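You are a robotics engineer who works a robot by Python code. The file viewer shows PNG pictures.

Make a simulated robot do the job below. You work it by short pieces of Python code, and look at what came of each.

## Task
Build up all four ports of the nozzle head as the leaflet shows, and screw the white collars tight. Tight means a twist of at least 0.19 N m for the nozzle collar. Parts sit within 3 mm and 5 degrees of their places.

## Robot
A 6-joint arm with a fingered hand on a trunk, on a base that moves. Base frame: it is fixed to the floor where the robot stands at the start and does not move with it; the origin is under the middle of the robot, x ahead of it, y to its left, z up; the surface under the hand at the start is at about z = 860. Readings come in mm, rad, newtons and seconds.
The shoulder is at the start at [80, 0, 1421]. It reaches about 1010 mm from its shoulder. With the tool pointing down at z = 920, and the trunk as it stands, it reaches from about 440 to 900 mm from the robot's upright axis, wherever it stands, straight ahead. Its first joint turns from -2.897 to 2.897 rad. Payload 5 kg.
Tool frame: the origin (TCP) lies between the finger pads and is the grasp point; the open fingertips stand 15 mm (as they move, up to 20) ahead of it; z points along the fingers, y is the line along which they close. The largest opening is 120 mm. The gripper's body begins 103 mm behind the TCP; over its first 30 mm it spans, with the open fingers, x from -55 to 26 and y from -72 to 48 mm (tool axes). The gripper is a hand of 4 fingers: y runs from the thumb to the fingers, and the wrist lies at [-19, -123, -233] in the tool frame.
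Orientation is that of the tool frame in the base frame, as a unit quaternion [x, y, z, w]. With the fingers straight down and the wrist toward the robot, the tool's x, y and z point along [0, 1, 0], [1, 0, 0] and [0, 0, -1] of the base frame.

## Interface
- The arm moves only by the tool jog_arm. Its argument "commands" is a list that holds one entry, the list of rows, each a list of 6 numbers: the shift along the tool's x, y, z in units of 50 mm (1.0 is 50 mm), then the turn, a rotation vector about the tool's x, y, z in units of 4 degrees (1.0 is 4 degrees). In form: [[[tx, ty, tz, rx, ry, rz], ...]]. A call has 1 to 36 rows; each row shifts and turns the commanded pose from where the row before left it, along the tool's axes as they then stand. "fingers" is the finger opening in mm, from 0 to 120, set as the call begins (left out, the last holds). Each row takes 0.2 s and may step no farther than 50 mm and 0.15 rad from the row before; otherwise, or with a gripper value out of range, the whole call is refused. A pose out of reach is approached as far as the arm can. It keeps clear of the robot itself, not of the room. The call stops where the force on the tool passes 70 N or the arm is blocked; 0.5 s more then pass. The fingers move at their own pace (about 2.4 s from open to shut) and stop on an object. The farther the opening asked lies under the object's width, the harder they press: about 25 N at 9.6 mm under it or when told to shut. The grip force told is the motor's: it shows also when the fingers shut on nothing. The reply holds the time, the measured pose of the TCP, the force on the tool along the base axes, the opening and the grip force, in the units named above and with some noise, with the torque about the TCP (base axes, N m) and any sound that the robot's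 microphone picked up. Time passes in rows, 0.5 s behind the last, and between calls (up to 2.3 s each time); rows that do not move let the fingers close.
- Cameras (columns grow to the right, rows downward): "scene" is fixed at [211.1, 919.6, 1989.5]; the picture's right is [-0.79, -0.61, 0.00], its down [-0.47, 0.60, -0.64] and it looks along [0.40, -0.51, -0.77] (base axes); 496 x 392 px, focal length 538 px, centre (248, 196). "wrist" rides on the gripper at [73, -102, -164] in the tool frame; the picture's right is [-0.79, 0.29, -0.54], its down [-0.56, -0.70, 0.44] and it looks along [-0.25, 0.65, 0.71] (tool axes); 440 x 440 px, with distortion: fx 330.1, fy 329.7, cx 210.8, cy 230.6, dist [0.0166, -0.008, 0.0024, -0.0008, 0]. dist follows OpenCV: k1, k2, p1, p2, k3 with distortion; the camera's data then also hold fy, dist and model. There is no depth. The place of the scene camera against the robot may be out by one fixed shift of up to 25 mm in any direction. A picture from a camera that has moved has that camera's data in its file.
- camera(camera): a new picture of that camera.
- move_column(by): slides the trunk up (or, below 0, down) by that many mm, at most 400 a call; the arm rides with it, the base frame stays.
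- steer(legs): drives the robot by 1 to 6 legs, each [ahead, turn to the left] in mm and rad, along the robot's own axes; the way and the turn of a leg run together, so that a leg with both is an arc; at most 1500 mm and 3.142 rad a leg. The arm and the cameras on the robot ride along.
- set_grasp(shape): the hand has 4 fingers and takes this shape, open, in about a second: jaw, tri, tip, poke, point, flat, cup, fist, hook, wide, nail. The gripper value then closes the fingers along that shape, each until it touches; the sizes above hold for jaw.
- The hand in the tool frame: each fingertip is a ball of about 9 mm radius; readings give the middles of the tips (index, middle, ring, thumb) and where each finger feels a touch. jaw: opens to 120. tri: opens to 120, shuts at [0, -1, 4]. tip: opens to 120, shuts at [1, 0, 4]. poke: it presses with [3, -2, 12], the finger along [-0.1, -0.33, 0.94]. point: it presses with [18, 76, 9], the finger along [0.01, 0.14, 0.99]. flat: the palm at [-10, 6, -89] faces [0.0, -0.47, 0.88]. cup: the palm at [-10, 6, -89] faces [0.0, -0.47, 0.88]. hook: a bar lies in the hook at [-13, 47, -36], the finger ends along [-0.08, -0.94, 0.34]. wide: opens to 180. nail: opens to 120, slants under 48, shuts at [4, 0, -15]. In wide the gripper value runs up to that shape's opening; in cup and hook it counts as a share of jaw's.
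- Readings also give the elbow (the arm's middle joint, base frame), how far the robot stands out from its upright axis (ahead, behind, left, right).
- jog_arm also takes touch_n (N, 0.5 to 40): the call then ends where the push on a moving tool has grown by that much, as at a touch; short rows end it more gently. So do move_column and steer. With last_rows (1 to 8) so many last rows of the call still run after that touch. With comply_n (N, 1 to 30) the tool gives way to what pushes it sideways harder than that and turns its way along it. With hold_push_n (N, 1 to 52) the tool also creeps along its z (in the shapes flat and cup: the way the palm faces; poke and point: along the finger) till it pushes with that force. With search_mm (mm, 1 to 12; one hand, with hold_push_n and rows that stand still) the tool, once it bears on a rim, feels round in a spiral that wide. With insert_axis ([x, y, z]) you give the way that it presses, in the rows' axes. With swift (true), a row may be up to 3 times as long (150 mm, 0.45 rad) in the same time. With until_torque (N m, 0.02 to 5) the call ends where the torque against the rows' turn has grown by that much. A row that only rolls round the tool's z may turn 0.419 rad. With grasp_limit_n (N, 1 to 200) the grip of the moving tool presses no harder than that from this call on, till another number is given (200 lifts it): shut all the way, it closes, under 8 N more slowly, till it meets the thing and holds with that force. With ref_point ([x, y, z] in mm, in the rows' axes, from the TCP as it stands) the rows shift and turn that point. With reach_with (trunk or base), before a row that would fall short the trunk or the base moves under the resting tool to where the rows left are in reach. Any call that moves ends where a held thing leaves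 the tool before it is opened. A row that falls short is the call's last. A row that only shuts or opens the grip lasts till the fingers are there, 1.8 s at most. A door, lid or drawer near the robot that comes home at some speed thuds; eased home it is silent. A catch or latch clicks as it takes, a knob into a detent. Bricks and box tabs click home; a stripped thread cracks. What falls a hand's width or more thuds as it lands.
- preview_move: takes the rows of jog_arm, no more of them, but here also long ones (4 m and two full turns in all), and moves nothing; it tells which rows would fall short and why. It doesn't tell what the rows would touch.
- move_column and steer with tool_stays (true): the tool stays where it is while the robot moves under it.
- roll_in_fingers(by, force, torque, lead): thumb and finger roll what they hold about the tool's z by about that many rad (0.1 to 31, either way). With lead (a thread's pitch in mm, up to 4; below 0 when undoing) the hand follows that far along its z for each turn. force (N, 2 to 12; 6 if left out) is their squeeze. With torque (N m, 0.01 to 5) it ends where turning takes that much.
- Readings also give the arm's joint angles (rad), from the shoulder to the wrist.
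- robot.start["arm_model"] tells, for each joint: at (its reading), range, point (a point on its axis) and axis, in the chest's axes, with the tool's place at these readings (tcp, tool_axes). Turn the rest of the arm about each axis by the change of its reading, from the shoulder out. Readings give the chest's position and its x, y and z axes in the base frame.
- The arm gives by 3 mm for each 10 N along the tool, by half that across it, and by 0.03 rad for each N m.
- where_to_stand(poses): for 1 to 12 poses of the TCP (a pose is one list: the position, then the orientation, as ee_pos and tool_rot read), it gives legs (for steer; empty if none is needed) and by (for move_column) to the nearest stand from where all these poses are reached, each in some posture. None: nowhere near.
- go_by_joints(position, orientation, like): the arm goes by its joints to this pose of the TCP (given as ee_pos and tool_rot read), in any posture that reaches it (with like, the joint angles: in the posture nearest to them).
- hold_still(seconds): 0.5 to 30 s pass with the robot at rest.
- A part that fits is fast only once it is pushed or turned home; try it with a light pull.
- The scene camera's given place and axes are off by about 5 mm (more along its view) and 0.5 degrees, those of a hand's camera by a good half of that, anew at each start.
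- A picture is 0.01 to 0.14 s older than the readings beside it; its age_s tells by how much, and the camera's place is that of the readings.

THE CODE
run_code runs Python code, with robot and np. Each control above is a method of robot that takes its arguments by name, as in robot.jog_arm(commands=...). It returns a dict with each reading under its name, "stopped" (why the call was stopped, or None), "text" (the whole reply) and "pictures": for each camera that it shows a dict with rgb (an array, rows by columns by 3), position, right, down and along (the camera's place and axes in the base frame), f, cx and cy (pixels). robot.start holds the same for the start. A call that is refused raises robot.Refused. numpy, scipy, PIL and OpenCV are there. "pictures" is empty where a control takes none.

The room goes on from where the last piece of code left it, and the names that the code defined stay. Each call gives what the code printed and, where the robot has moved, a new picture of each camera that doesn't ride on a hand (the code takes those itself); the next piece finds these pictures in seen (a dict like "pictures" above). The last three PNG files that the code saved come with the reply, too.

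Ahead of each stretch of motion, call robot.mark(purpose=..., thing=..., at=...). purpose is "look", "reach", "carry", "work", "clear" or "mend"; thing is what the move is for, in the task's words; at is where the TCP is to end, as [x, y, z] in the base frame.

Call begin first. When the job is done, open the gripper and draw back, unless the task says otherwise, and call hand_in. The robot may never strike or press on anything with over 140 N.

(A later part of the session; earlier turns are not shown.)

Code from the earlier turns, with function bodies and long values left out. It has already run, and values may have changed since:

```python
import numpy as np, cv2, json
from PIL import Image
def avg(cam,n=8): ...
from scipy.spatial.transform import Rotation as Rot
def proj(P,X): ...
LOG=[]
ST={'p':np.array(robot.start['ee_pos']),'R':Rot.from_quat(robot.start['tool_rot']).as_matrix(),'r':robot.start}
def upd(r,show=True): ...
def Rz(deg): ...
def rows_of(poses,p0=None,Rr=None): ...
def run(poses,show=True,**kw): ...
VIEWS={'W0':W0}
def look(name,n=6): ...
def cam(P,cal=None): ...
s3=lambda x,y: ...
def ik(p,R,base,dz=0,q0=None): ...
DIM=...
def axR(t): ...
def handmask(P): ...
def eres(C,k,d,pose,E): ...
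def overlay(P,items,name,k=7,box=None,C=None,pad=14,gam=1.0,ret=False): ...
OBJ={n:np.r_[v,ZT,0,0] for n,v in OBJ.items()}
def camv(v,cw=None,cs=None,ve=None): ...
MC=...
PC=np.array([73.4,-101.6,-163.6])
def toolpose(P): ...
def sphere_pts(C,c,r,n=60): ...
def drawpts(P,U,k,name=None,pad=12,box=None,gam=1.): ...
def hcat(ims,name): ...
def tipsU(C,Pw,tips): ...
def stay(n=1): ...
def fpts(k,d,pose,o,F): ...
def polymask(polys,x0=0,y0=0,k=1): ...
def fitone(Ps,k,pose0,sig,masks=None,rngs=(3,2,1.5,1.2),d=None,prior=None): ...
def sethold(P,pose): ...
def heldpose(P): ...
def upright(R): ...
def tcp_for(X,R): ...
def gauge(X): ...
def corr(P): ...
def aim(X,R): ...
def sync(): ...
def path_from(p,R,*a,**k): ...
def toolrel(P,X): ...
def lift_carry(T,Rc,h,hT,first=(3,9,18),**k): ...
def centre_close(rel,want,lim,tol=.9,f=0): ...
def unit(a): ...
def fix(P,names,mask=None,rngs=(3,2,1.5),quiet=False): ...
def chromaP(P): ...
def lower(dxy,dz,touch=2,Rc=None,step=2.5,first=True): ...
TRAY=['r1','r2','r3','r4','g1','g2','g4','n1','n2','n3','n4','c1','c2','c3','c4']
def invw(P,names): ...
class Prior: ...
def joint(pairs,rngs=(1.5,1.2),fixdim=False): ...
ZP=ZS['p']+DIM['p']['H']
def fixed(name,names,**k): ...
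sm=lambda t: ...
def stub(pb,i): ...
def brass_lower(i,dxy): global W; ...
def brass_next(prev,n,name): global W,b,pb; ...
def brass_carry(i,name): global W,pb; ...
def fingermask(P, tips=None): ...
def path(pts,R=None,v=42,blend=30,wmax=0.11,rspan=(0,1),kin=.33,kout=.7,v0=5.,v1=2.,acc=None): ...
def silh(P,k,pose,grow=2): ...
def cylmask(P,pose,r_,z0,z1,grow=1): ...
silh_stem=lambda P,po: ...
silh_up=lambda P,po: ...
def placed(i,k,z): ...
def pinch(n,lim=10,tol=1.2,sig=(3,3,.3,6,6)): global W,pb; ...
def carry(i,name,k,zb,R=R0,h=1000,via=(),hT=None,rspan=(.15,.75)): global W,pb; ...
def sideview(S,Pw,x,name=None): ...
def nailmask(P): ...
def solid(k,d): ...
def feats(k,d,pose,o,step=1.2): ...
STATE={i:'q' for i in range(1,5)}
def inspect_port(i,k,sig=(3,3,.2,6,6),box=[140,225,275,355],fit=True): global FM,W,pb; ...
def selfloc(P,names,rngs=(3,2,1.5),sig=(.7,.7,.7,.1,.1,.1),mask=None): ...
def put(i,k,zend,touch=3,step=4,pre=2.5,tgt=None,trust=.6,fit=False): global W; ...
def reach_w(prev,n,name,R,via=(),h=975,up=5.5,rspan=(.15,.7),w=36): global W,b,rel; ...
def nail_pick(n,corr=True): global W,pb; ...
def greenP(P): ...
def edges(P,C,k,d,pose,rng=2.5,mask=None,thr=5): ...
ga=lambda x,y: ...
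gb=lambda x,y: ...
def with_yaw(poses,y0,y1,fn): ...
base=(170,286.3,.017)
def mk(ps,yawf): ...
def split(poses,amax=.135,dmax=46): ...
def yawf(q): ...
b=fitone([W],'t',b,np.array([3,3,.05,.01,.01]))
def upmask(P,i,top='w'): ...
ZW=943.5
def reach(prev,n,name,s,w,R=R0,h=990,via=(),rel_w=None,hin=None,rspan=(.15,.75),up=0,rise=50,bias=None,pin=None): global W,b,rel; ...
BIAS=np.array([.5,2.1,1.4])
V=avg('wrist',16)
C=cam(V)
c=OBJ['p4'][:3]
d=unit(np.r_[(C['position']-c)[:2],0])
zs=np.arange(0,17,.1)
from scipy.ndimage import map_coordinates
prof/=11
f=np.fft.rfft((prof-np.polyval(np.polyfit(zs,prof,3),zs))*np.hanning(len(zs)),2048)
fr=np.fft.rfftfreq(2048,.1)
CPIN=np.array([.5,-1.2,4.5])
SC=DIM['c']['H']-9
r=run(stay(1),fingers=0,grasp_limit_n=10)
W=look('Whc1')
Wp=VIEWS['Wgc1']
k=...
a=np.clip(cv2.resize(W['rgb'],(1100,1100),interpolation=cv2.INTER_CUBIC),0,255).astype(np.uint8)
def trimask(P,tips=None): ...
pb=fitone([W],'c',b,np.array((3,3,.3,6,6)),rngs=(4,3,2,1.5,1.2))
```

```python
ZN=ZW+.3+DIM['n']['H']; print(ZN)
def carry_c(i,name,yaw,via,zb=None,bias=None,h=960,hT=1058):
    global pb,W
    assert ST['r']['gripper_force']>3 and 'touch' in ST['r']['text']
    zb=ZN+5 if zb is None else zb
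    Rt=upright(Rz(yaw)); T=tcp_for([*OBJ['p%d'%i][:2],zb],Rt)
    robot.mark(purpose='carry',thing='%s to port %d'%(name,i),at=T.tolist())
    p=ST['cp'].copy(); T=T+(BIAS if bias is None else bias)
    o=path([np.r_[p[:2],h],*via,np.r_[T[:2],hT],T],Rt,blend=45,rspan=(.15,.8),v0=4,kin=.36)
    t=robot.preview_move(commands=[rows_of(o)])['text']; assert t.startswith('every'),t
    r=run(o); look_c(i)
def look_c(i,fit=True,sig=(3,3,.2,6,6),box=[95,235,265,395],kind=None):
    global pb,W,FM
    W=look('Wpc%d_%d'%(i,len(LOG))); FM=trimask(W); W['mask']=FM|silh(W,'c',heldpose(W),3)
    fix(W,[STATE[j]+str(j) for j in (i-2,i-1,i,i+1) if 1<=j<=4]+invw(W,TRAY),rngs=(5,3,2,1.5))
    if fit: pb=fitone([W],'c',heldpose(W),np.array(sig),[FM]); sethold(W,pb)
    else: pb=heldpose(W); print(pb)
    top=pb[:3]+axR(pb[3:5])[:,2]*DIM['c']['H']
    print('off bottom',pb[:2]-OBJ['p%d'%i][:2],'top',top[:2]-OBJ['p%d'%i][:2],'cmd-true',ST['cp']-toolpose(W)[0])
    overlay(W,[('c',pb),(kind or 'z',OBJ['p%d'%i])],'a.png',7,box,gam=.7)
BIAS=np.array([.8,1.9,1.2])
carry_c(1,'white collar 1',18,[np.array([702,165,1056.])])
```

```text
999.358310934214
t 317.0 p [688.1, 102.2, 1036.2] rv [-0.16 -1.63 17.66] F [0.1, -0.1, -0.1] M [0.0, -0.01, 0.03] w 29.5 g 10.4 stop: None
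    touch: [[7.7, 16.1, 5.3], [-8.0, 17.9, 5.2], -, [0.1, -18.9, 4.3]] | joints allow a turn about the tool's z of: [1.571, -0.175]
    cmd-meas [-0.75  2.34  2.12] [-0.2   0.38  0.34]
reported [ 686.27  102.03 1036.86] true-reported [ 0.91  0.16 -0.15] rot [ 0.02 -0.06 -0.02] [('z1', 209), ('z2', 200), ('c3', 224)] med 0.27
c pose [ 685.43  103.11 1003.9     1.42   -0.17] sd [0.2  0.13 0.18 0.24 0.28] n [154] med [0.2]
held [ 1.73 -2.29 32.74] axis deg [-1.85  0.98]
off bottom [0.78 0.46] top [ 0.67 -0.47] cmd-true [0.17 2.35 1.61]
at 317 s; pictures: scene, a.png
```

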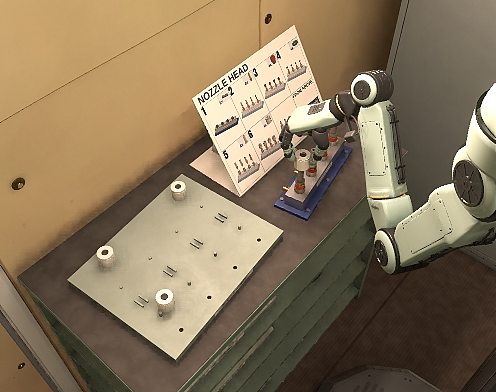

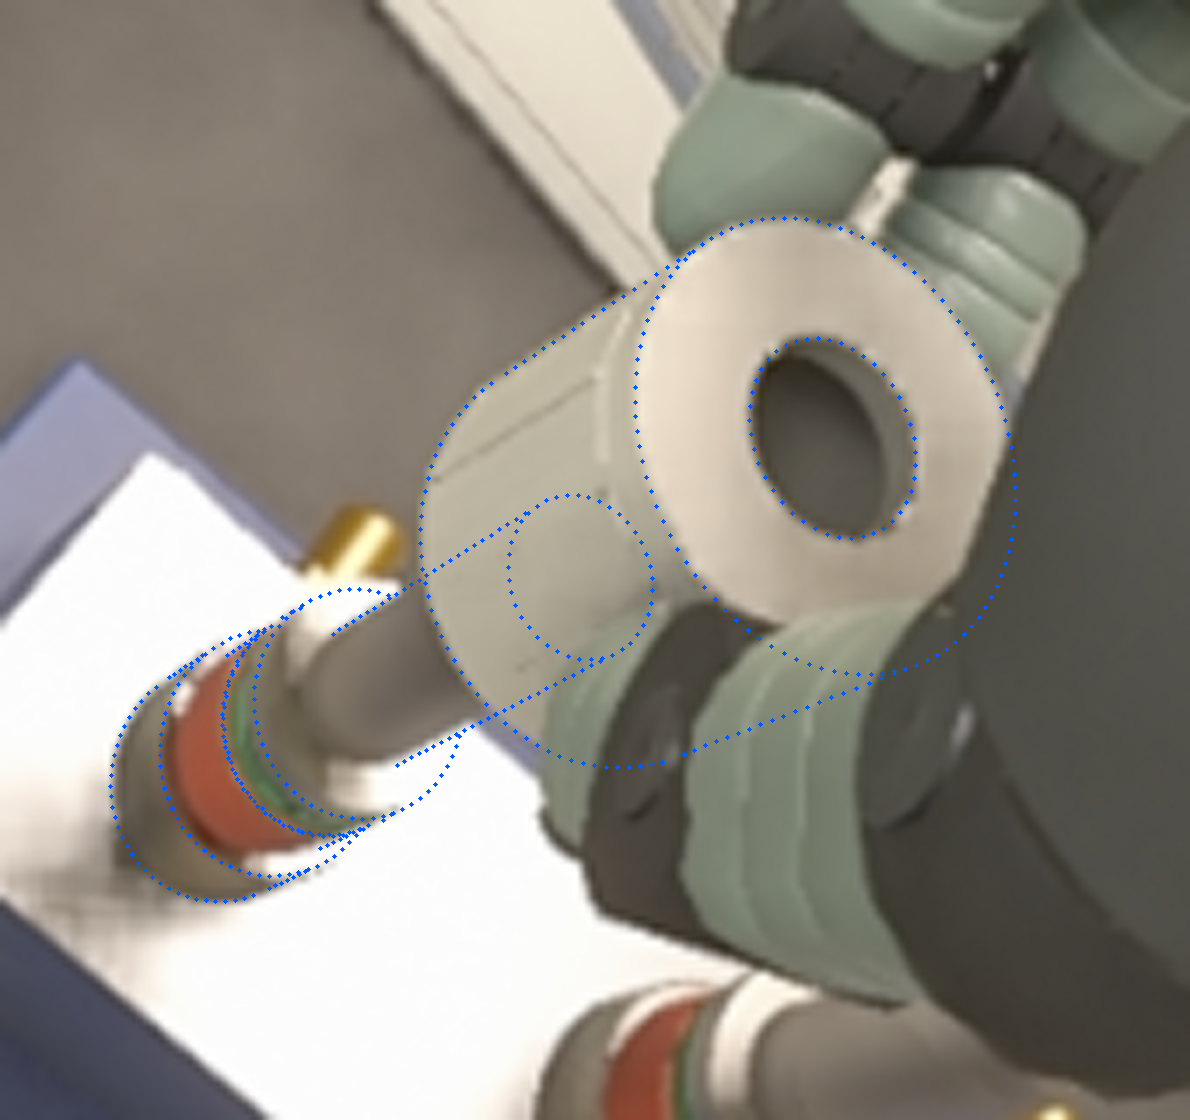

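```python
def descend_c(i,zend=921,touch=3.5,gain=.8,tgt=(0,0),trust=.3):
    robot.mark(purpose='carry',thing='white collar down over the nozzle of port %d'%i,at=tcp_for([*OBJ['p%d'%i][:2],ZP],ST['cR']).tolist())
    tp,tR=toolpose(W); bias=ST['cp']-tp; bias=bias*(1-trust)+BIAS*trust
    dR=Rot.from_rotvec(-np.radians(np.r_[pb[3:5],0])*gain)
    off=tp-pb[:3]; R1=dR.as_matrix()@ST['cR']; p0=ST['cp'].copy(); Rs=ST['cR'].copy()
    mid=DIM['c']['H']*.4*(dR.apply(axR(pb[3:5])[:,2]))
    xy=OBJ['p%d'%i][:2]+tgt-mid[:2]+dR.apply(off)[:2]+bias[:2]; print('dxy',xy-p0[:2])
    zs=[]; z=pb[2]; s=1.5
    while z>zend:
        lim=3 if 961<z<973 else (2.2 if z<932 else 5)
        if z<927.5: lim=1.2
        s=min(s*1.6,lim); z-=s; zs.append(z)
    o=[]
    for z in zs:
        f=np.clip((pb[2]-z)/18,0,1); o.append((np.r_[p0[:2]+(xy-p0[:2])*f,p0[2]+z-pb[2]],Rot.from_rotvec(dR.as_rotvec()*f).as_matrix()@Rs))
    print(len(o)); r=run(o,touch_n=touch)
    if r['stopped']:
        if 'measured' in r['stopped']: sync()
        else: ST['cp']=np.r_[xy,ST['p'][2]+1.2]
    return r
r=descend_c(1,zend=918)
STATE[1]='s'
look_c(1,fit=False,box=[110,215,280,385])
```

```text
dxy [-0.5   0.13]
27
t 322.3 p [686.3, 102.1, 956.7] rv [-1.38 -1.55 17.82] F [0.7, -0.3, 1.2] M [-0.01, 0.05, -0.01] w 30.1 g 10.0 stop: stopped in row 24: the force on the tool changed by as much as was asked; the commanded pose now lies on the row's line, as far along as the tool got
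    touch: [[8.2, 15.6, 4.1], [-7.9, 16.8, 4.9], -, [-0.5, -18.7, 4.3]] | joints allow a turn about the tool's z of: [1.92, -0.524] | stopped in row 24: the force on the tool changed by as much as was asked; the commanded pose now lies on the row's line, as far along as the tool got
    cmd-meas [ 0.55  2.57 -5.42] [-0.12  0.62  0.19]
reported [686.6  103.24 956.75] true-reported [ 0.32 -0.43  0.44] rot [-0.03 -0.02 -0.01] [('z2', 106), ('c3', 224)] med 0.21
[685.23 103.08 924.37   0.29  -0.28]
off bottom [0.58 0.43] top [0.39 0.24] cmd-true [-0.07  1.86  0.71]
at 322 s; pictures: scene, a.png
```

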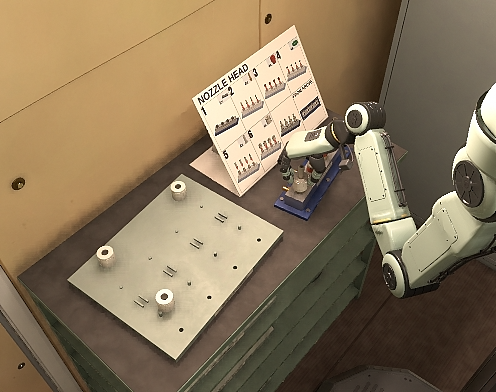

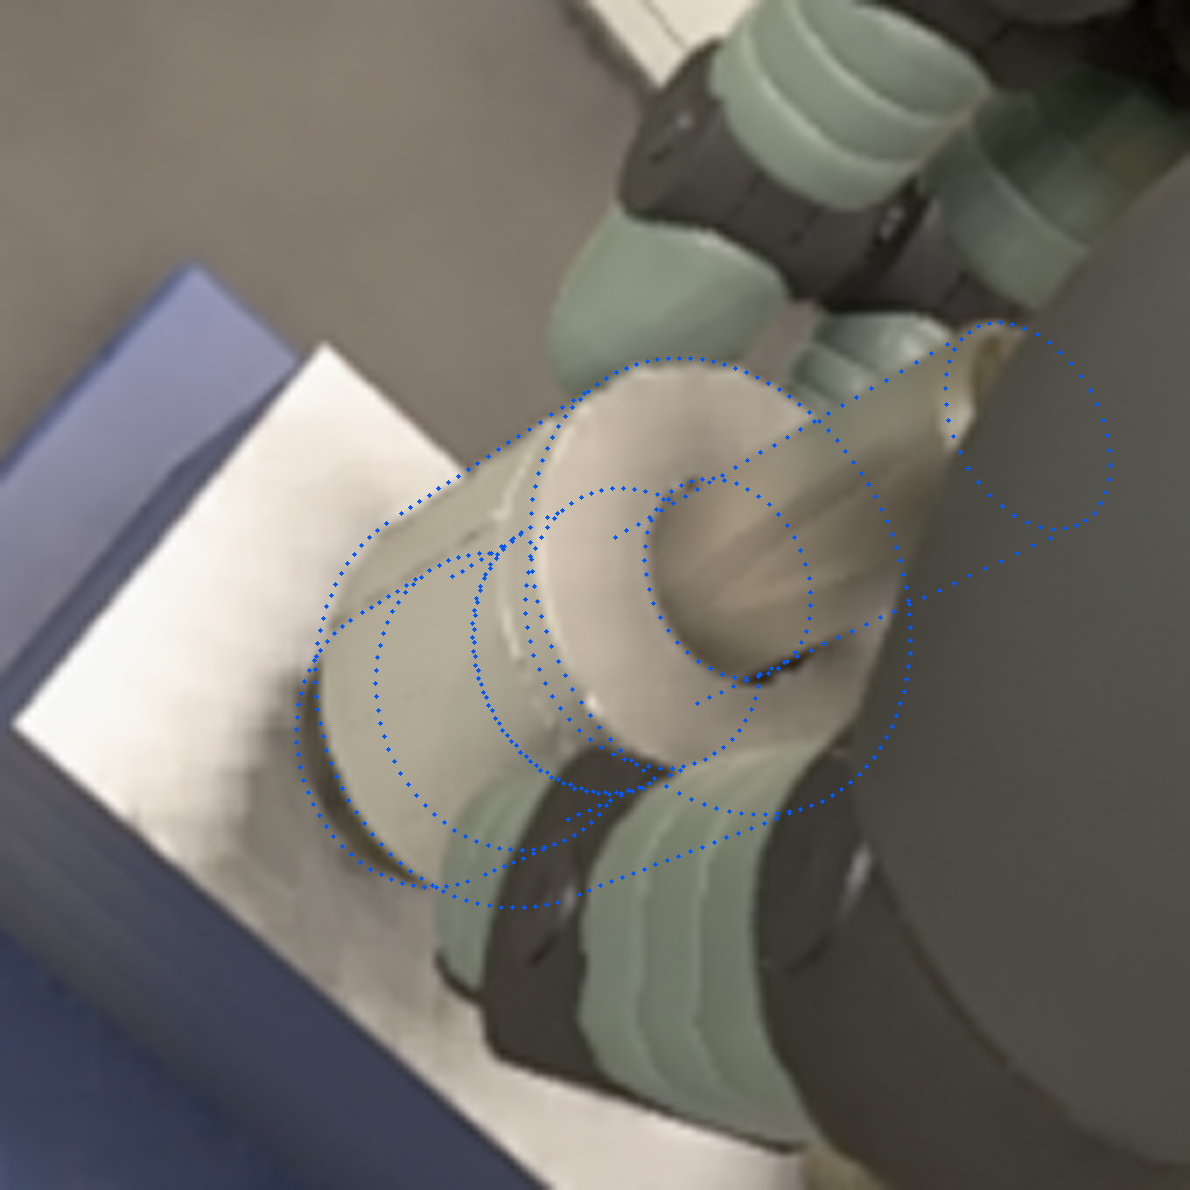

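```python
AXT=np.array([-.5,-.6,4.5])   # collar axis in the robot's own tool frame
def yaw_of(R): return np.degrees(np.arctan2(R[1,1],R[0,1]))
def turn_poses(dy,step,dz=0,level=False,ease=True):
    n=int(np.ceil(abs(dy)/step)); p0,Rs=ST['cp'].copy(),ST['cR'].copy(); c=p0+Rs@AXT; y0=yaw_of(Rs)
    E=Rot.from_matrix(Rs@Rz(y0).T).as_rotvec(); o=[]
    for i in range(1,n+1):
        f=i/n; Q=Rot.from_euler('z',dy*f,degrees=True).as_matrix()
        R=Q@(Rot.from_rotvec(E*(1-f)).as_matrix()@Rz(y0) if level else Rs)
        o.append((c-R@AXT+[0,0,dz*f],R))
    return o
robot.mark(purpose='work',thing='screw white collar 1 onto port 1',at=(ST['cp']-[0,0,10]).tolist())
r=run(turn_poses(-44,7.5),hold_push_n=4,until_torque=.15)
print(r['text'])
look_c(1,fit=True,sig=(2,2,1,3,3),box=[110,215,280,385])
S=avg('scene',10); Image.fromarray(np.clip(cv2.resize(S['rgb'][115:225,265:365],None,fx=10,fy=10,interpolation=cv2.INTER_CUBIC),0,255).astype(np.uint8)).save('s.png')
```

```text
t 324.1 p [687.8, 101.6, 955.9] rv [ -1.39  -0.57 -26.5 ] F [-0.6, 1.8, 3.3] M [0.02, 0.04, 0.02] w 30.9 g 10.5 stop: None
    touch: [[8.2, 16.4, 3.7], [-8.5, 17.3, 4.4], -, [-0.5, -19.0, 4.7]] | joints allow a turn about the tool's z of: [1.222, -1.396]
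    cmd-meas [-0.52  2.63  2.  ] [-0.19  0.31  0.51]
clock: 324.1
ee_pos: [687.8, 101.6, 955.9]
tool_rot: [0.85, 0.526, -0.005, 0.012]
contact_force: [-0.6, 1.8, 3.3]
moment: [0.02, 0.04, 0.02]
width: 30.9
gripper_force: 10.5
shape: tri
fingertips: [[11.4, 21.5, 3.7], [-11.9, 21.7, 4.3], [-32.9, -5.4, -78.1], [-0.2, -26.9, 4.1]]
touch: [[8.2, 16.4, 3.7], [-8.5, 17.3, 4.4], -, [-0.5, -19.0, 4.7]]
joint angles: [0.436, 0.033, 0.0, 2.178, -0.04, -1.55, 0.017]
elbow: [298.0, 266.7, 1017.3]
joints allow a turn about the tool's z of: [1.222, -1.396]
trunk travel left (down, up): [-700.0, 140.0]
robot x, y, heading: [170.0, 286.3, 0.017]
stands out: [576.0, 296.0, 338.0, 338.0]
chest position: [169.1, 286.4, 1420.5]
chest axes: [[0.9999, 0.0147, 0.0002], [-0.0147, 0.9999, 0.0001], [-0.0002, -0.0001, 1.0]]
Traceback (most recent call last):
  File "code127", line 15, in look_c
    fix(W,[STATE[j]+str(j) for j in (i-2,i-1,i,i+1) if 1<=j<=4]+invw(W,TRAY),rngs=(5,3,2,1.5))
    ~~~^^^^^^^^^^^^^^^^^^^^^^^^^^^^^^^^^^^^^^^^^^^^^^^^^^^^^^^^^^^^^^^^^^^^^^^^^^^^^^^^^^^^^^^
  File "code33", line 5, in fix
    e=selfloc(P,names,rngs,(.7,.7,.7,.1,.1,.1),mask); Q=cam(P,{'w':e})
  File "code71", line 9, in selfloc
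    w=1/np.sqrt(1+(res(e)/(rng*.3))**2)
                   ~~~^^^
  File "code71", line 7, in res
    C=cam(P,{'w':CAL['w']+x}); return np.concatenate([eres(C,n[0].lower(),DIM[n[0].lower()],OBJ[n],E) for n,E in Es])
                                      ~~~~~~~~~~~~~~^^^^^^^^^^^^^^^^^^^^^^^^^^^^^^^^^^^^^^^^^^^^^^^^^^^^^^^^^^^^^^^^^
ValueError: need at least one array to concatenate
at 324 s; pictures: scene
```

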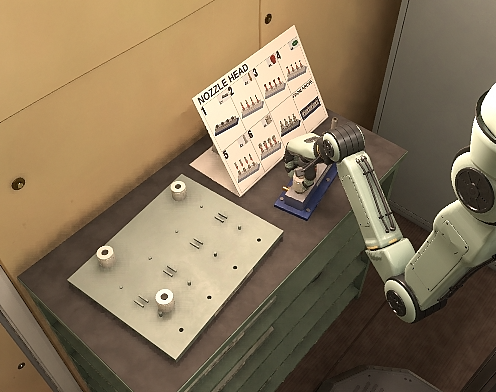

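```python
def big(P,box,k,name,gam=1):
    a=cv2.resize(P['rgb'][box[1]:box[3],box[0]:box[2]].astype(np.float32),None,fx=k,fy=k,interpolation=cv2.INTER_CUBIC)
    Image.fromarray((255*(np.clip(a,0,255)/255)**gam).astype(np.uint8)).save(name)
W=look('Wt1a'); big(W,[0,0,440,440],3,'w.png',.75)
S=avg('scene',10); big(S,[265,115,365,225],10,'s.png',.8)
```

```text
at 324 s; pictures: w.png, s.png
```

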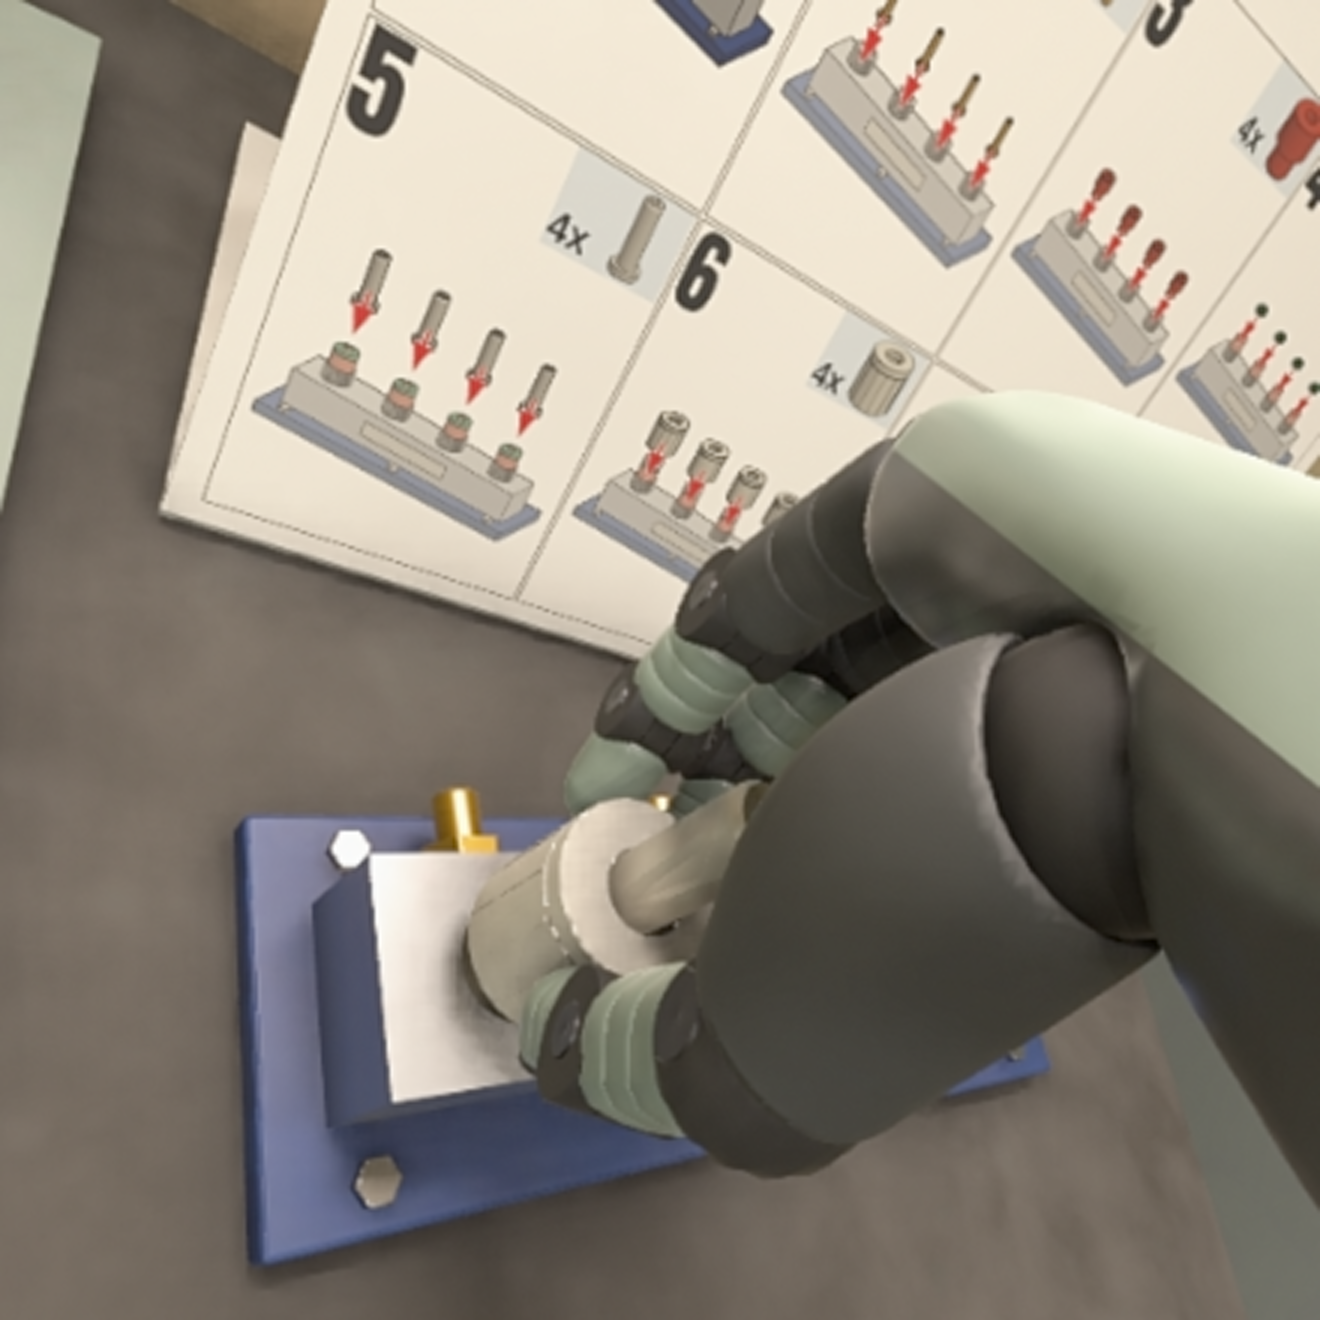

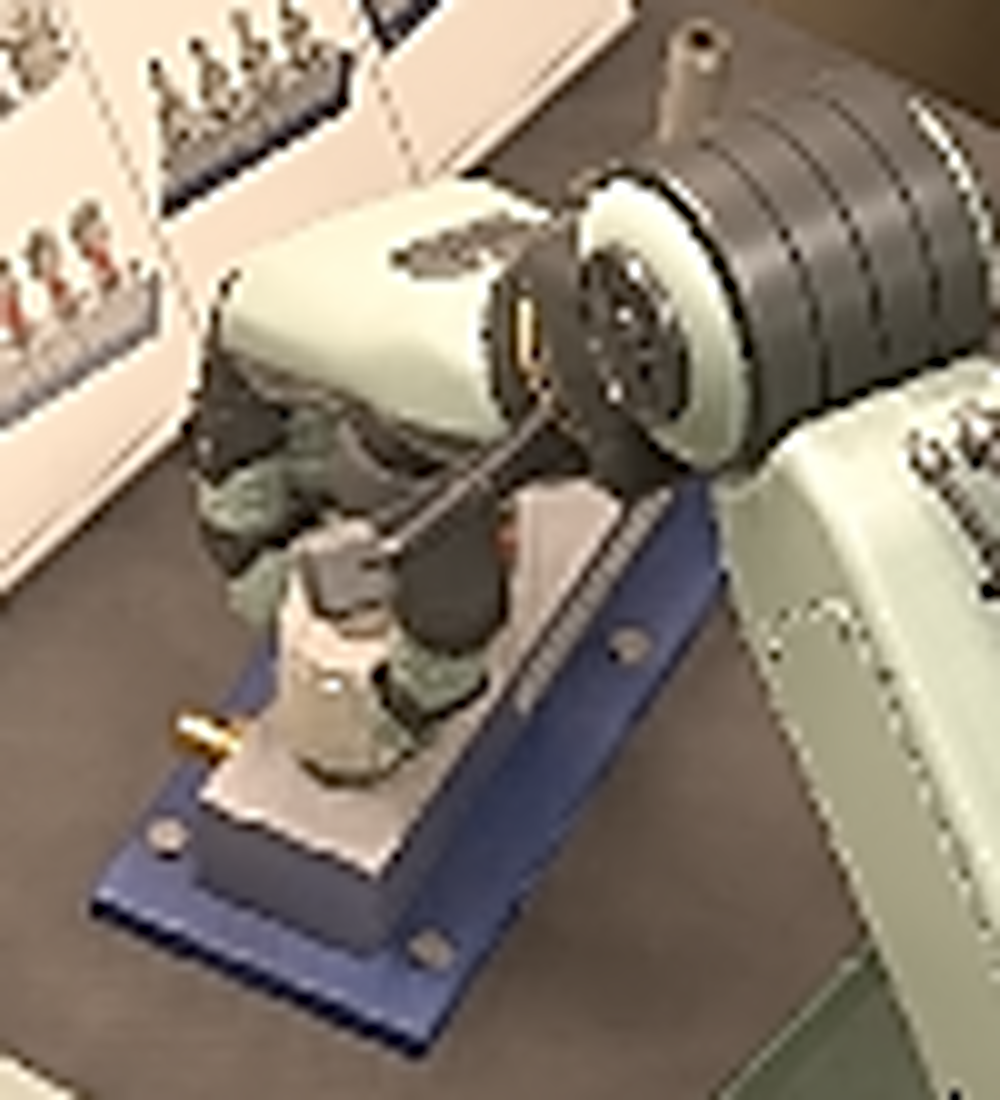

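```python
def back(to,dz,w=48,step=8.3,level=True,wait=1):
    o=stay(wait)+turn_poses(to-yaw_of(ST['cR']),step,dz,level=level)
    return run(o,fingers=w)
r=back(47,.8,wait=2); print(r['fingertips'])
def see_c(i,z0=None,names=None,show=True):
    global W,pc
    W=look('Wsc%d_%d'%(i,len(LOG))); FM=trimask(W); g=np.r_[OBJ['p%d'%i][:2],pc[2] if z0 is None else z0,0,0]
    W['mask']=FM|silh(W,'c',g,3)
    nm=[STATE[j]+str(j) for j in range(1,5) if j!=i]+invw(W,TRAY)
    try: fix(W,names or nm,rngs=(5,3,2,1.5))
    except ValueError: print('no landmarks')
    nz=silh(W,'n',np.r_[OBJ['p%d'%i][:2],g[2]+DIM['c']['H']-5.6,0,0],2)&~silh(W,'g',np.r_[OBJ['p%d'%i][:2],g[2]+DIM['c']['H']-2.9,0,0],0)
    pc=fitone([W],'c',g,np.array([.5,.5,3,2,2]),[FM|nz],rngs=(4,3,2,1.5,1.2))
    tp,tR=toolpose(W); print('collar off',pc[:2]-OBJ['p%d'%i][:2],'bottom',pc[2],'grip pt in tool',toolrel(W,pc[:3]+[0,0,SC]),'cmd-true',ST['cp']-tp)
    if show: overlay(W,[('c',pc)],'a.png',6,[110,215,300,400],gam=.7)
see_c(1,924)
```

```text
t 327.7 p [686.5, 101.7, 954.6] rv [-0.25 -0.58 47.08] F [0.2, -0.3, -0.6] M [-0.02, -0.02, 0.03] w 47.8 g 0.0 stop: None
    joints allow a turn about the tool's z of: [2.443, 0.0]
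    cmd-meas [0.06 2.99 4.11] [-0.    0.62 -0.08]
[[12.2, 33.3, 4.5], [-10.6, 32.5, 3.2], [-33.0, -9.1, -66.1], [0.3, -35.3, 4.3]]
reported [686.77 103.66 955.41] true-reported [0.26 0.2  0.28] rot [ 0.02 -0.03 -0.07] [('z2', 152), ('c3', 141), ('c4', 171)] med 0.22
c pose [684.99 102.59 923.99  -0.22  -0.11] sd [0.29 0.18 0.51 0.26 0.24] n [136] med [0.19]
collar off [ 0.34 -0.07] bottom 923.9874373276581 grip pt in tool [ 0.66 -2.35  3.33] cmd-true [-0.47  0.84  3.01]
at 328 s; pictures: scene, a.png
```

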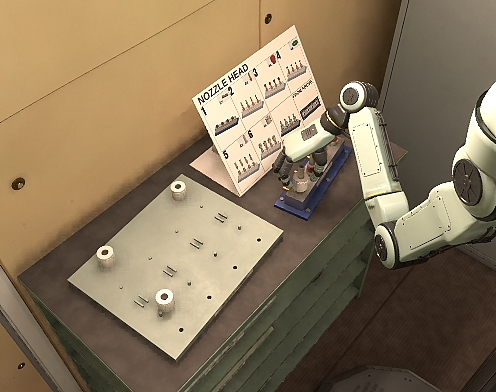

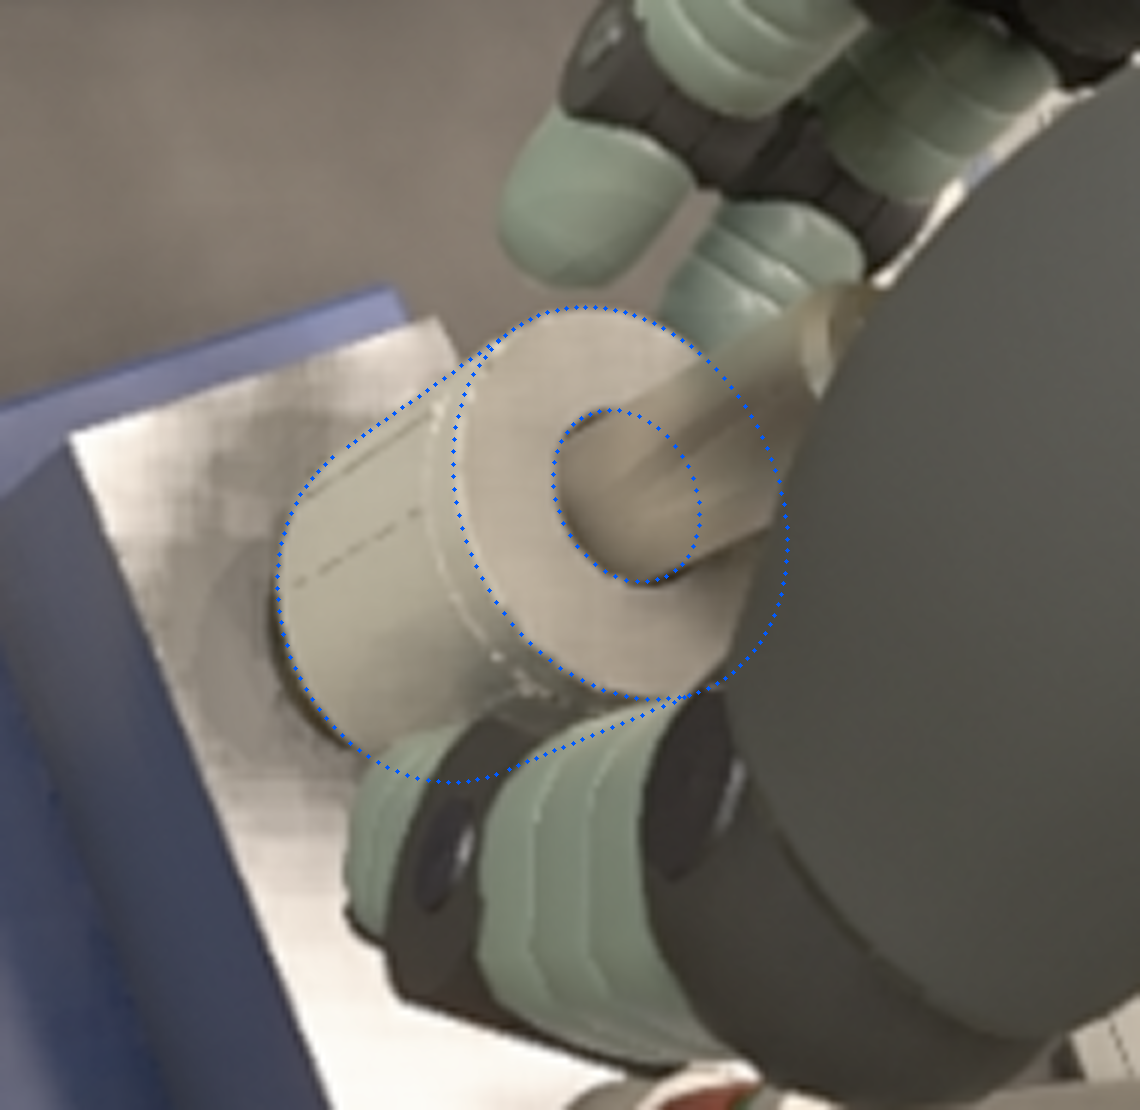

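```python
def fwd(to,lead=3.,push=1.5,tq=.15,step=8.2,wait=2,lim=None):
    dy=to-yaw_of(ST['cR']); o=turn_poses(dy,step,lead*dy/360)
    o=[(p-[0,0,push*min(1,(k+1)/2)],R) for k,(p,R) in enumerate(o)]
    kw={} if lim is None else {'grasp_limit_n':lim}
    r=run(stay(wait)+o,fingers=0,until_torque=tq,**kw); return r
for k in range(2):
    r=fwd(-27)
    if r['stopped']: break
    r=back(47,1.5,wait=1)
    see_c(1)
```

```text
t 331.2 p [686.5, 100.1, 954.7] rv [ -0.16  -0.49 -27.23] F [0.3, -1.7, 3.5] M [-0.01, 0.01, 0.03] w 31.5 g 9.5 stop: None
    touch: [[9.1, 16.0, 4.1], [-9.4, 16.0, 4.2], -, [-2.4, -20.8, 4.0]] | joints allow a turn about the tool's z of: [1.222, -1.396]
    cmd-meas [0.78 3.99 1.89] [0.27 0.43 0.23]
t 334.7 p [686.6, 102.6, 954.9] rv [-0.25 -0.58 46.93] F [-1.1, -0.4, 1.3] M [-0.04, 0.03, 0.01] w 47.9 g 0.1 stop: None
    joints allow a turn about the tool's z of: [2.443, 0.0]
    cmd-meas [-0.04  2.09  3.19] [-0.    0.62  0.07]
reported [686.21 102.27 954.63] true-reported [0.46 1.35 0.12] rot [ 0.03 -0.    0.04] [('z2', 157), ('c3', 143), ('c4', 160)] med 0.21
c pose [684.85 102.52 923.71  -0.11  -0.08] sd [0.29 0.19 0.51 0.28 0.24] n [135] med [0.12]
collar off [ 0.21 -0.13] bottom 923.7070016586763 grip pt in tool [ 0.59 -2.07  2.66] cmd-true [-0.11  1.07  3.35]
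t 338.1 p [687.6, 101.3, 953.3] rv [  0.25  -0.57 -27.07] F [-1.3, -1.2, 2.1] M [-0.03, 0.01, 0.04] w 31.4 g 10.0 stop: None
    touch: [[7.0, 15.5, 4.1], [-8.1, 16.2, 4.1], -, [0.1, -19.8, 2.9]] | joints allow a turn about the tool's z of: [1.222, -1.396]
    cmd-meas [-0.32  2.79  2.67] [-0.1   0.61  0.07]
t 341.5 p [686.9, 103.0, 953.8] rv [-0.17 -0.33 46.82] F [0.5, -0.2, -0.7] M [0.04, 0.06, 0.0] w 48.3 g 0.0 stop: None
    joints allow a turn about the tool's z of: [2.443, 0.0]
    cmd-meas [-0.34  1.69  3.67] [0.02 0.36 0.18]
reported [686.82 103.63 954.19] true-reported [0.6  0.4  0.43] rot [-0.01 -0.03  0.  ] [('z2', 161), ('c3', 148), ('c4', 152)] med 0.2
c pose [684.82 102.63 923.35  -0.34  -0.14] sd [0.29 0.18 0.52 0.27 0.23] n [134] med [0.15]
collar off [ 0.18 -0.02] bottom 923.3514123333142 grip pt in tool [ 0.95 -2.81  2.9 ] cmd-true [-0.86  0.66  2.86]
at 341 s; pictures: scene, a.png
```

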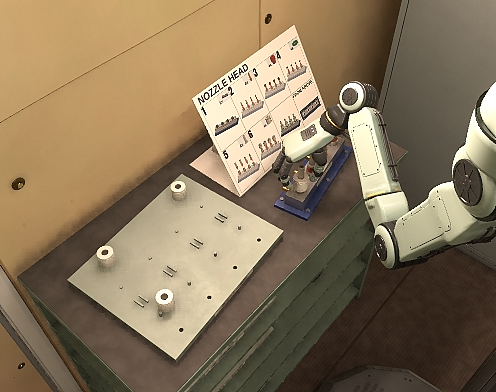

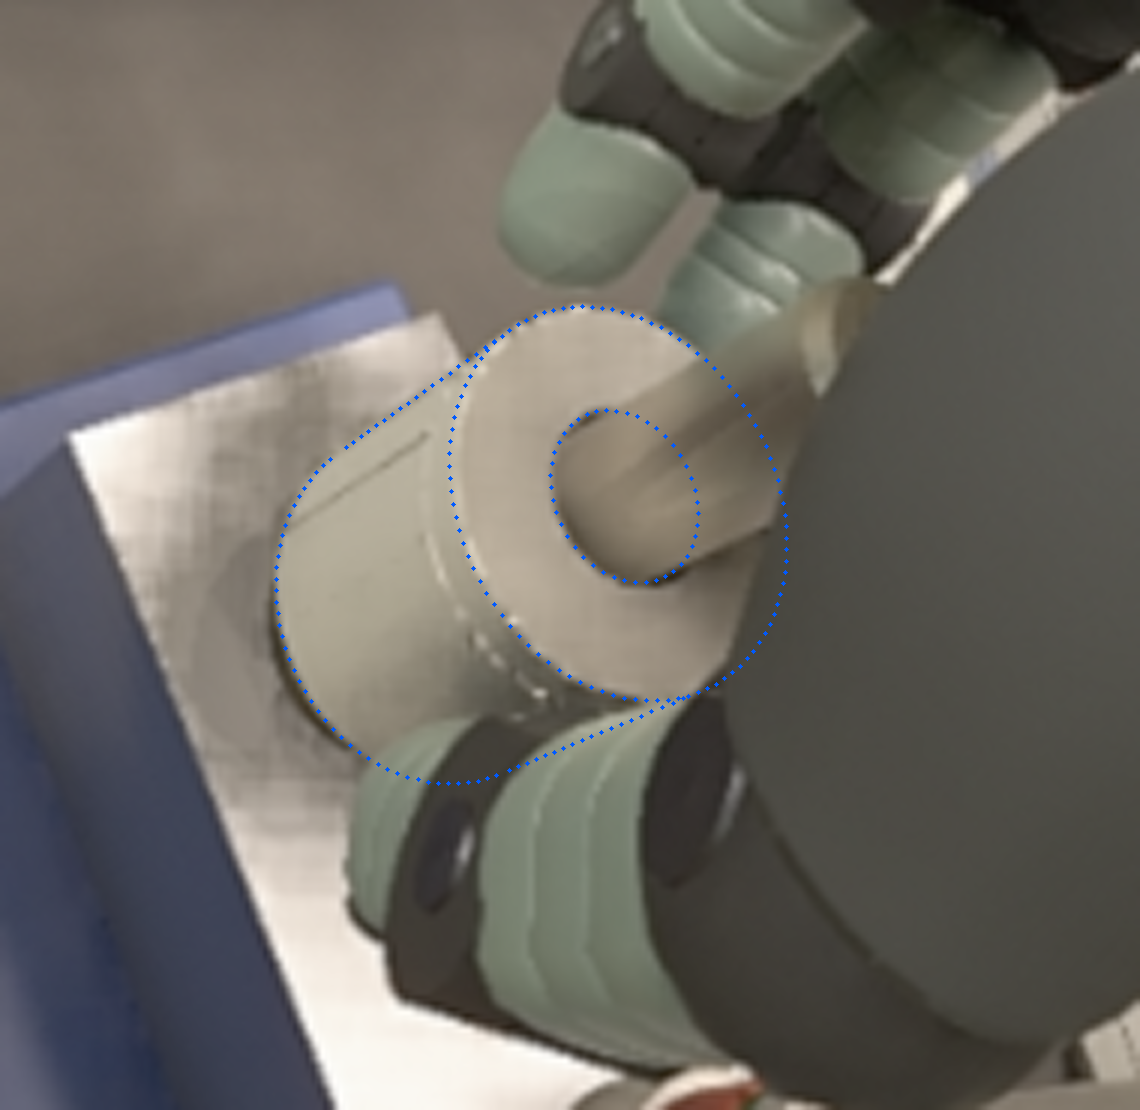

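```python
for dz in (0,50,80,110):
    out=[]
    for i in (1,2,3,4):
        ok=[y for y in range(-80,121,3) if (lambda s:s[1]<.1 and abs(s[0][4])<1.98)(ik(np.r_[OBJ['p%d'%i][:2],953],Rz(y),base,dz))]; out.append((min(ok),max(ok),len(ok)==(max(ok)-min(ok))//3+1))
    print(dz,out,[np.round(ik(np.r_[OBJ[c][:2],911],Rz(0),base,dz)[0][2],2) for c in('c2','c3','c4')])
for L in LOG[::-1]:
    if L.get('shape')=='tip' and 30<L['width']<42: print(L['width'],L['fingertips']); break
```

```text
0 [(-80, 49, True), (-80, 49, True), (-80, 52, True), (-80, 100, False)] [np.float64(1.81), np.float64(1.34), np.float64(1.11)]
50 [(-80, 61, True), (-80, 64, True), (-80, 70, True), (-80, 85, True)] [np.float64(1.7), np.float64(1.22), np.float64(0.97)]
80 [(-80, 70, True), (-80, 73, True), (-80, 91, True), (-80, 76, True)] [np.float64(1.63), np.float64(1.13), np.float64(0.85)]
110 [(-80, 79, True), (-80, 85, True), (-80, 106, True), (-80, 67, True)] [np.float64(1.55), np.float64(1.03), np.float64(0.7)]
38.2 [[-0.1, 29.2, 5.0], [-11.0, -4.2, -55.4], [-33.5, -8.2, -65.0], [0.1, -29.4, 4.3]]
at 341 s; pictures: none, as the robot has not moved
```

```python
robot.mark(purpose='work',thing='screw white collar 1 onto port 1 (trunk up for longer strokes)',at=ST['cp'].tolist())
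r=upd(robot.move_column(by=60,tool_stays=True)); print(r['text'])
see_c(1)
```

```text
t 343.0 p [685.5, 100.3, 954.1] rv [-0.08 -0.25 46.82] F [-0.3, 0.9, 0.4] M [0.04, 0.0, -0.01] w 48.3 g 0.0 stop: None
clock: 343.0
ee_pos: [685.5, 100.3, 954.1]
tool_rot: [0.368, 0.93, 0.001, 0.002]
contact_force: [-0.3, 0.9, 0.4]
moment: [0.04, 0.0, -0.01]
width: 48.3
gripper_force: 0.0
shape: tri
fingertips: [[11.4, 33.0, 4.6], [-10.4, 32.9, 4.8], [-33.1, -8.6, -66.0], [0.2, -33.8, 2.6]]
joint angles: [0.682, 0.244, 0.0, 1.714, 0.672, -1.824, -1.267]
elbow: [359.4, 202.0, 1091.0]
trunk travel left (down, up): [-760.0, 80.0]
robot x, y, heading: [170.0, 286.3, 0.017]
stands out: [583.0, 296.0, 338.0, 359.0]
chest position: [169.8, 287.2, 1478.8]
chest axes: [[0.9999, 0.0147, 0.0], [-0.0147, 0.9999, 0.0001], [0.0001, -0.0001, 1.0]]
reported [685.22 101.89 953.64] true-reported [1.71 1.22 0.14] rot [-0.   -0.08 -0.01] [('z2', 158), ('c3', 148), ('c4', 146)] med 0.22
c pose [685.05 102.46 922.77  -0.18  -0.22] sd [0.29 0.19 0.52 0.27 0.24] n [136] med [0.2]
collar off [ 0.41 -0.19] bottom 922.765712629224 grip pt in tool [ 0.94 -1.78  2.65] cmd-true [-0.37  1.58  3.69]
at 343 s; pictures: scene, a.png
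```

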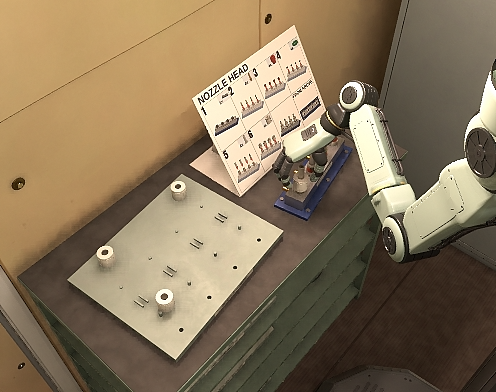

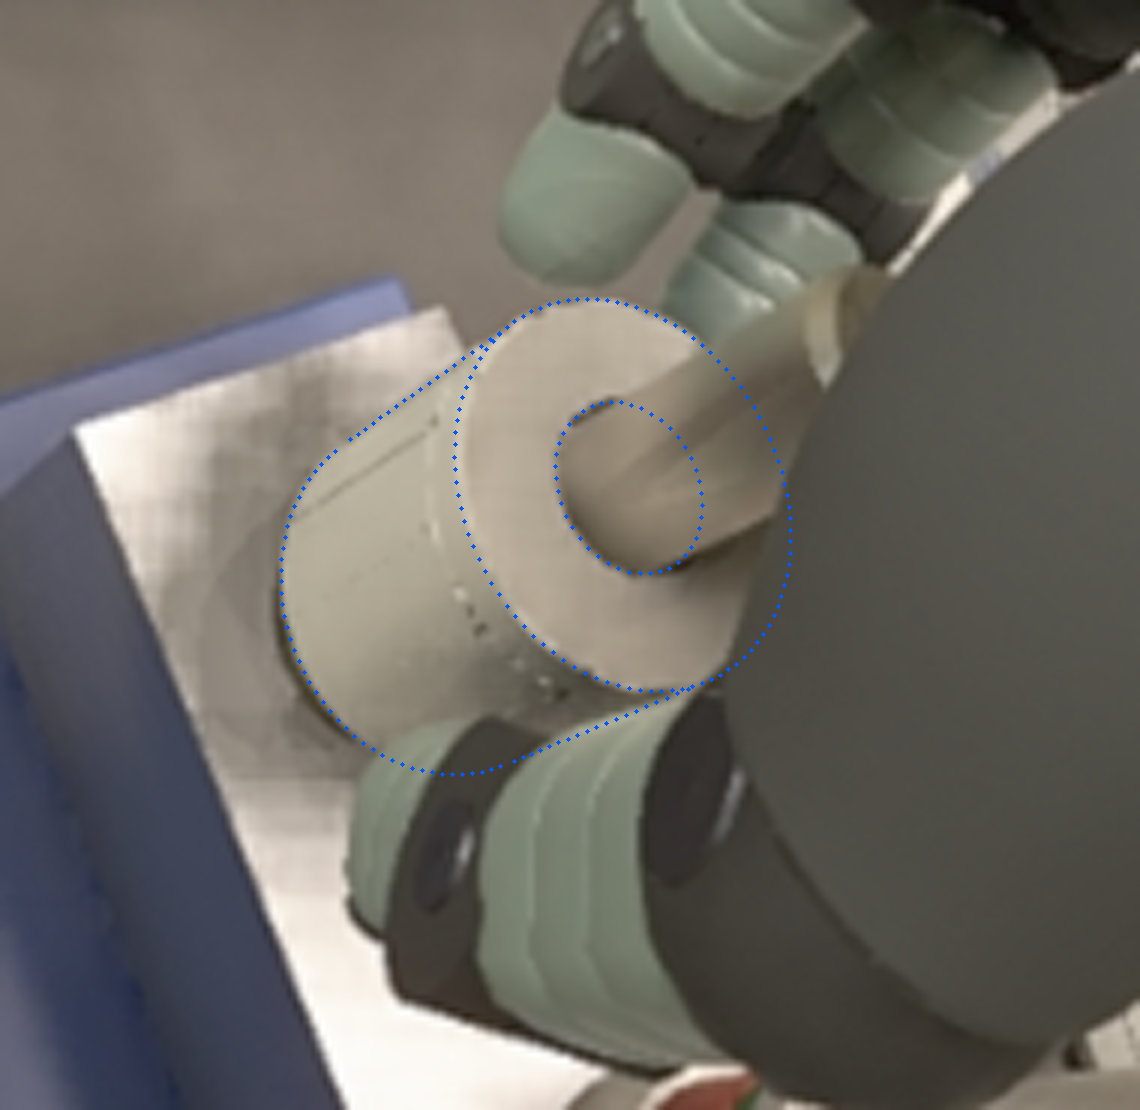

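```python
HIST={i:[] for i in range(1,5)}; TURN={1:192.,2:0.,3:0.,4:0.}
def rolls(to,step):
    y0=yaw_of(ST['cR']); dy=to-y0; n=int(np.ceil(abs(dy)/step-1e-6))
    return [-dy/n]*n     # degrees about tool z
def raw(rows,show=False,**kw):
    r=robot.jog_arm(commands=[[[float(x) for x in w] for w in rows]],**kw)
    for w in rows:
        ST['cp']=ST['cp']+ST['cR']@np.array(w[:3])*50; ST['cR']=ST['cR']@Rot.from_rotvec(np.radians(np.array(w[3:])*4)).as_matrix()
    upd(r,show); return r
def line(tag,r):
    t=[l for l in r['text'].split('\n') if l.startswith('touch')]
    print(tag,'t',r['clock'],'p',r['ee_pos'],'yaw %.1f'%yaw_of(ST['R']),'F',r['contact_force'],'Mz',r['moment'][2],'w',r['width'],'g',r['gripper_force'],t[0] if t else '',r['stopped'] or '',[l for l in r['text'].split('\n') if 'sound' in l or 'heard' in l or 'short' in l])
def fwd(i,to,dz=-1.,tq=.12,step=15.5,wait=2,lim=9):
    y0=yaw_of(ST['R'])
    rows=[[0]*6]*wait+[[0,0,-dz/50,0,0,0]]+[[0,0,0,0,0,a/4] for a in rolls(to,step)]
    r=raw(rows,fingers=0,until_torque=tq,grasp_limit_n=lim); TURN[i]+=y0-yaw_of(ST['R']); line('fwd',r)
    if r['stopped']: ST['cR']=Rz(yaw_of(ST['R']))
    return r
def back(to,d=(0,0,0),w=43,step=23.5):
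    d=ST['cR'].T@np.array(d,float)/50
    rows=[[0]*6]+([[*d,0,0,0]] if np.linalg.norm(d)>1e-4 else [])+[[0,0,0,0,0,a/4] for a in rolls(to,step)]
    r=raw(rows,fingers=w); line('back',r); return r
robot.mark(purpose='work',thing='screw white collar 1 onto port 1',at=(ST['cp']-[0,0,6]).tolist())
r=fwd(1,-27)
if not r['stopped']:
    r=back(60,(0,0,1.)); see_c(1); HIST[1].append((TURN[1],pc[2]))
    big(W,[0,0,440,440],2.5,'w.png',.75)
```

```text
fwd t 345.6 p [685.9, 100.0, 954.1] yaw -27.5 F [-2.0, -1.7, 0.9] Mz 0.01 w 29.5 g 8.9 touch: [[7.6, 16.1, 4.6], [-8.4, 16.6, 5.1], -, [-1.8, -19.1, 2.5]]  []
back t 348.6 p [686.7, 102.2, 956.1] yaw 60.0 F [0.8, -0.9, -0.4] Mz 0.01 w 43.0 g 0.1   []
reported [687.7  102.65 954.99] true-reported [-0.54  1.83 -0.12] rot [0.07 0.05 0.09] [('z2', 154), ('c2', 65), ('c4', 221)] med 0.24
c pose [685.24 102.19 922.7   -0.27  -0.23] sd [0.28 0.27 0.56 0.34 0.24] n [129] med [0.22]
collar off [ 0.59 -0.46] bottom 922.696745032631 grip pt in tool [ 0.56 -2.96  3.8 ] cmd-true [-0.6   0.21  2.61]
at 349 s; pictures: scene, a.png, w.png
```

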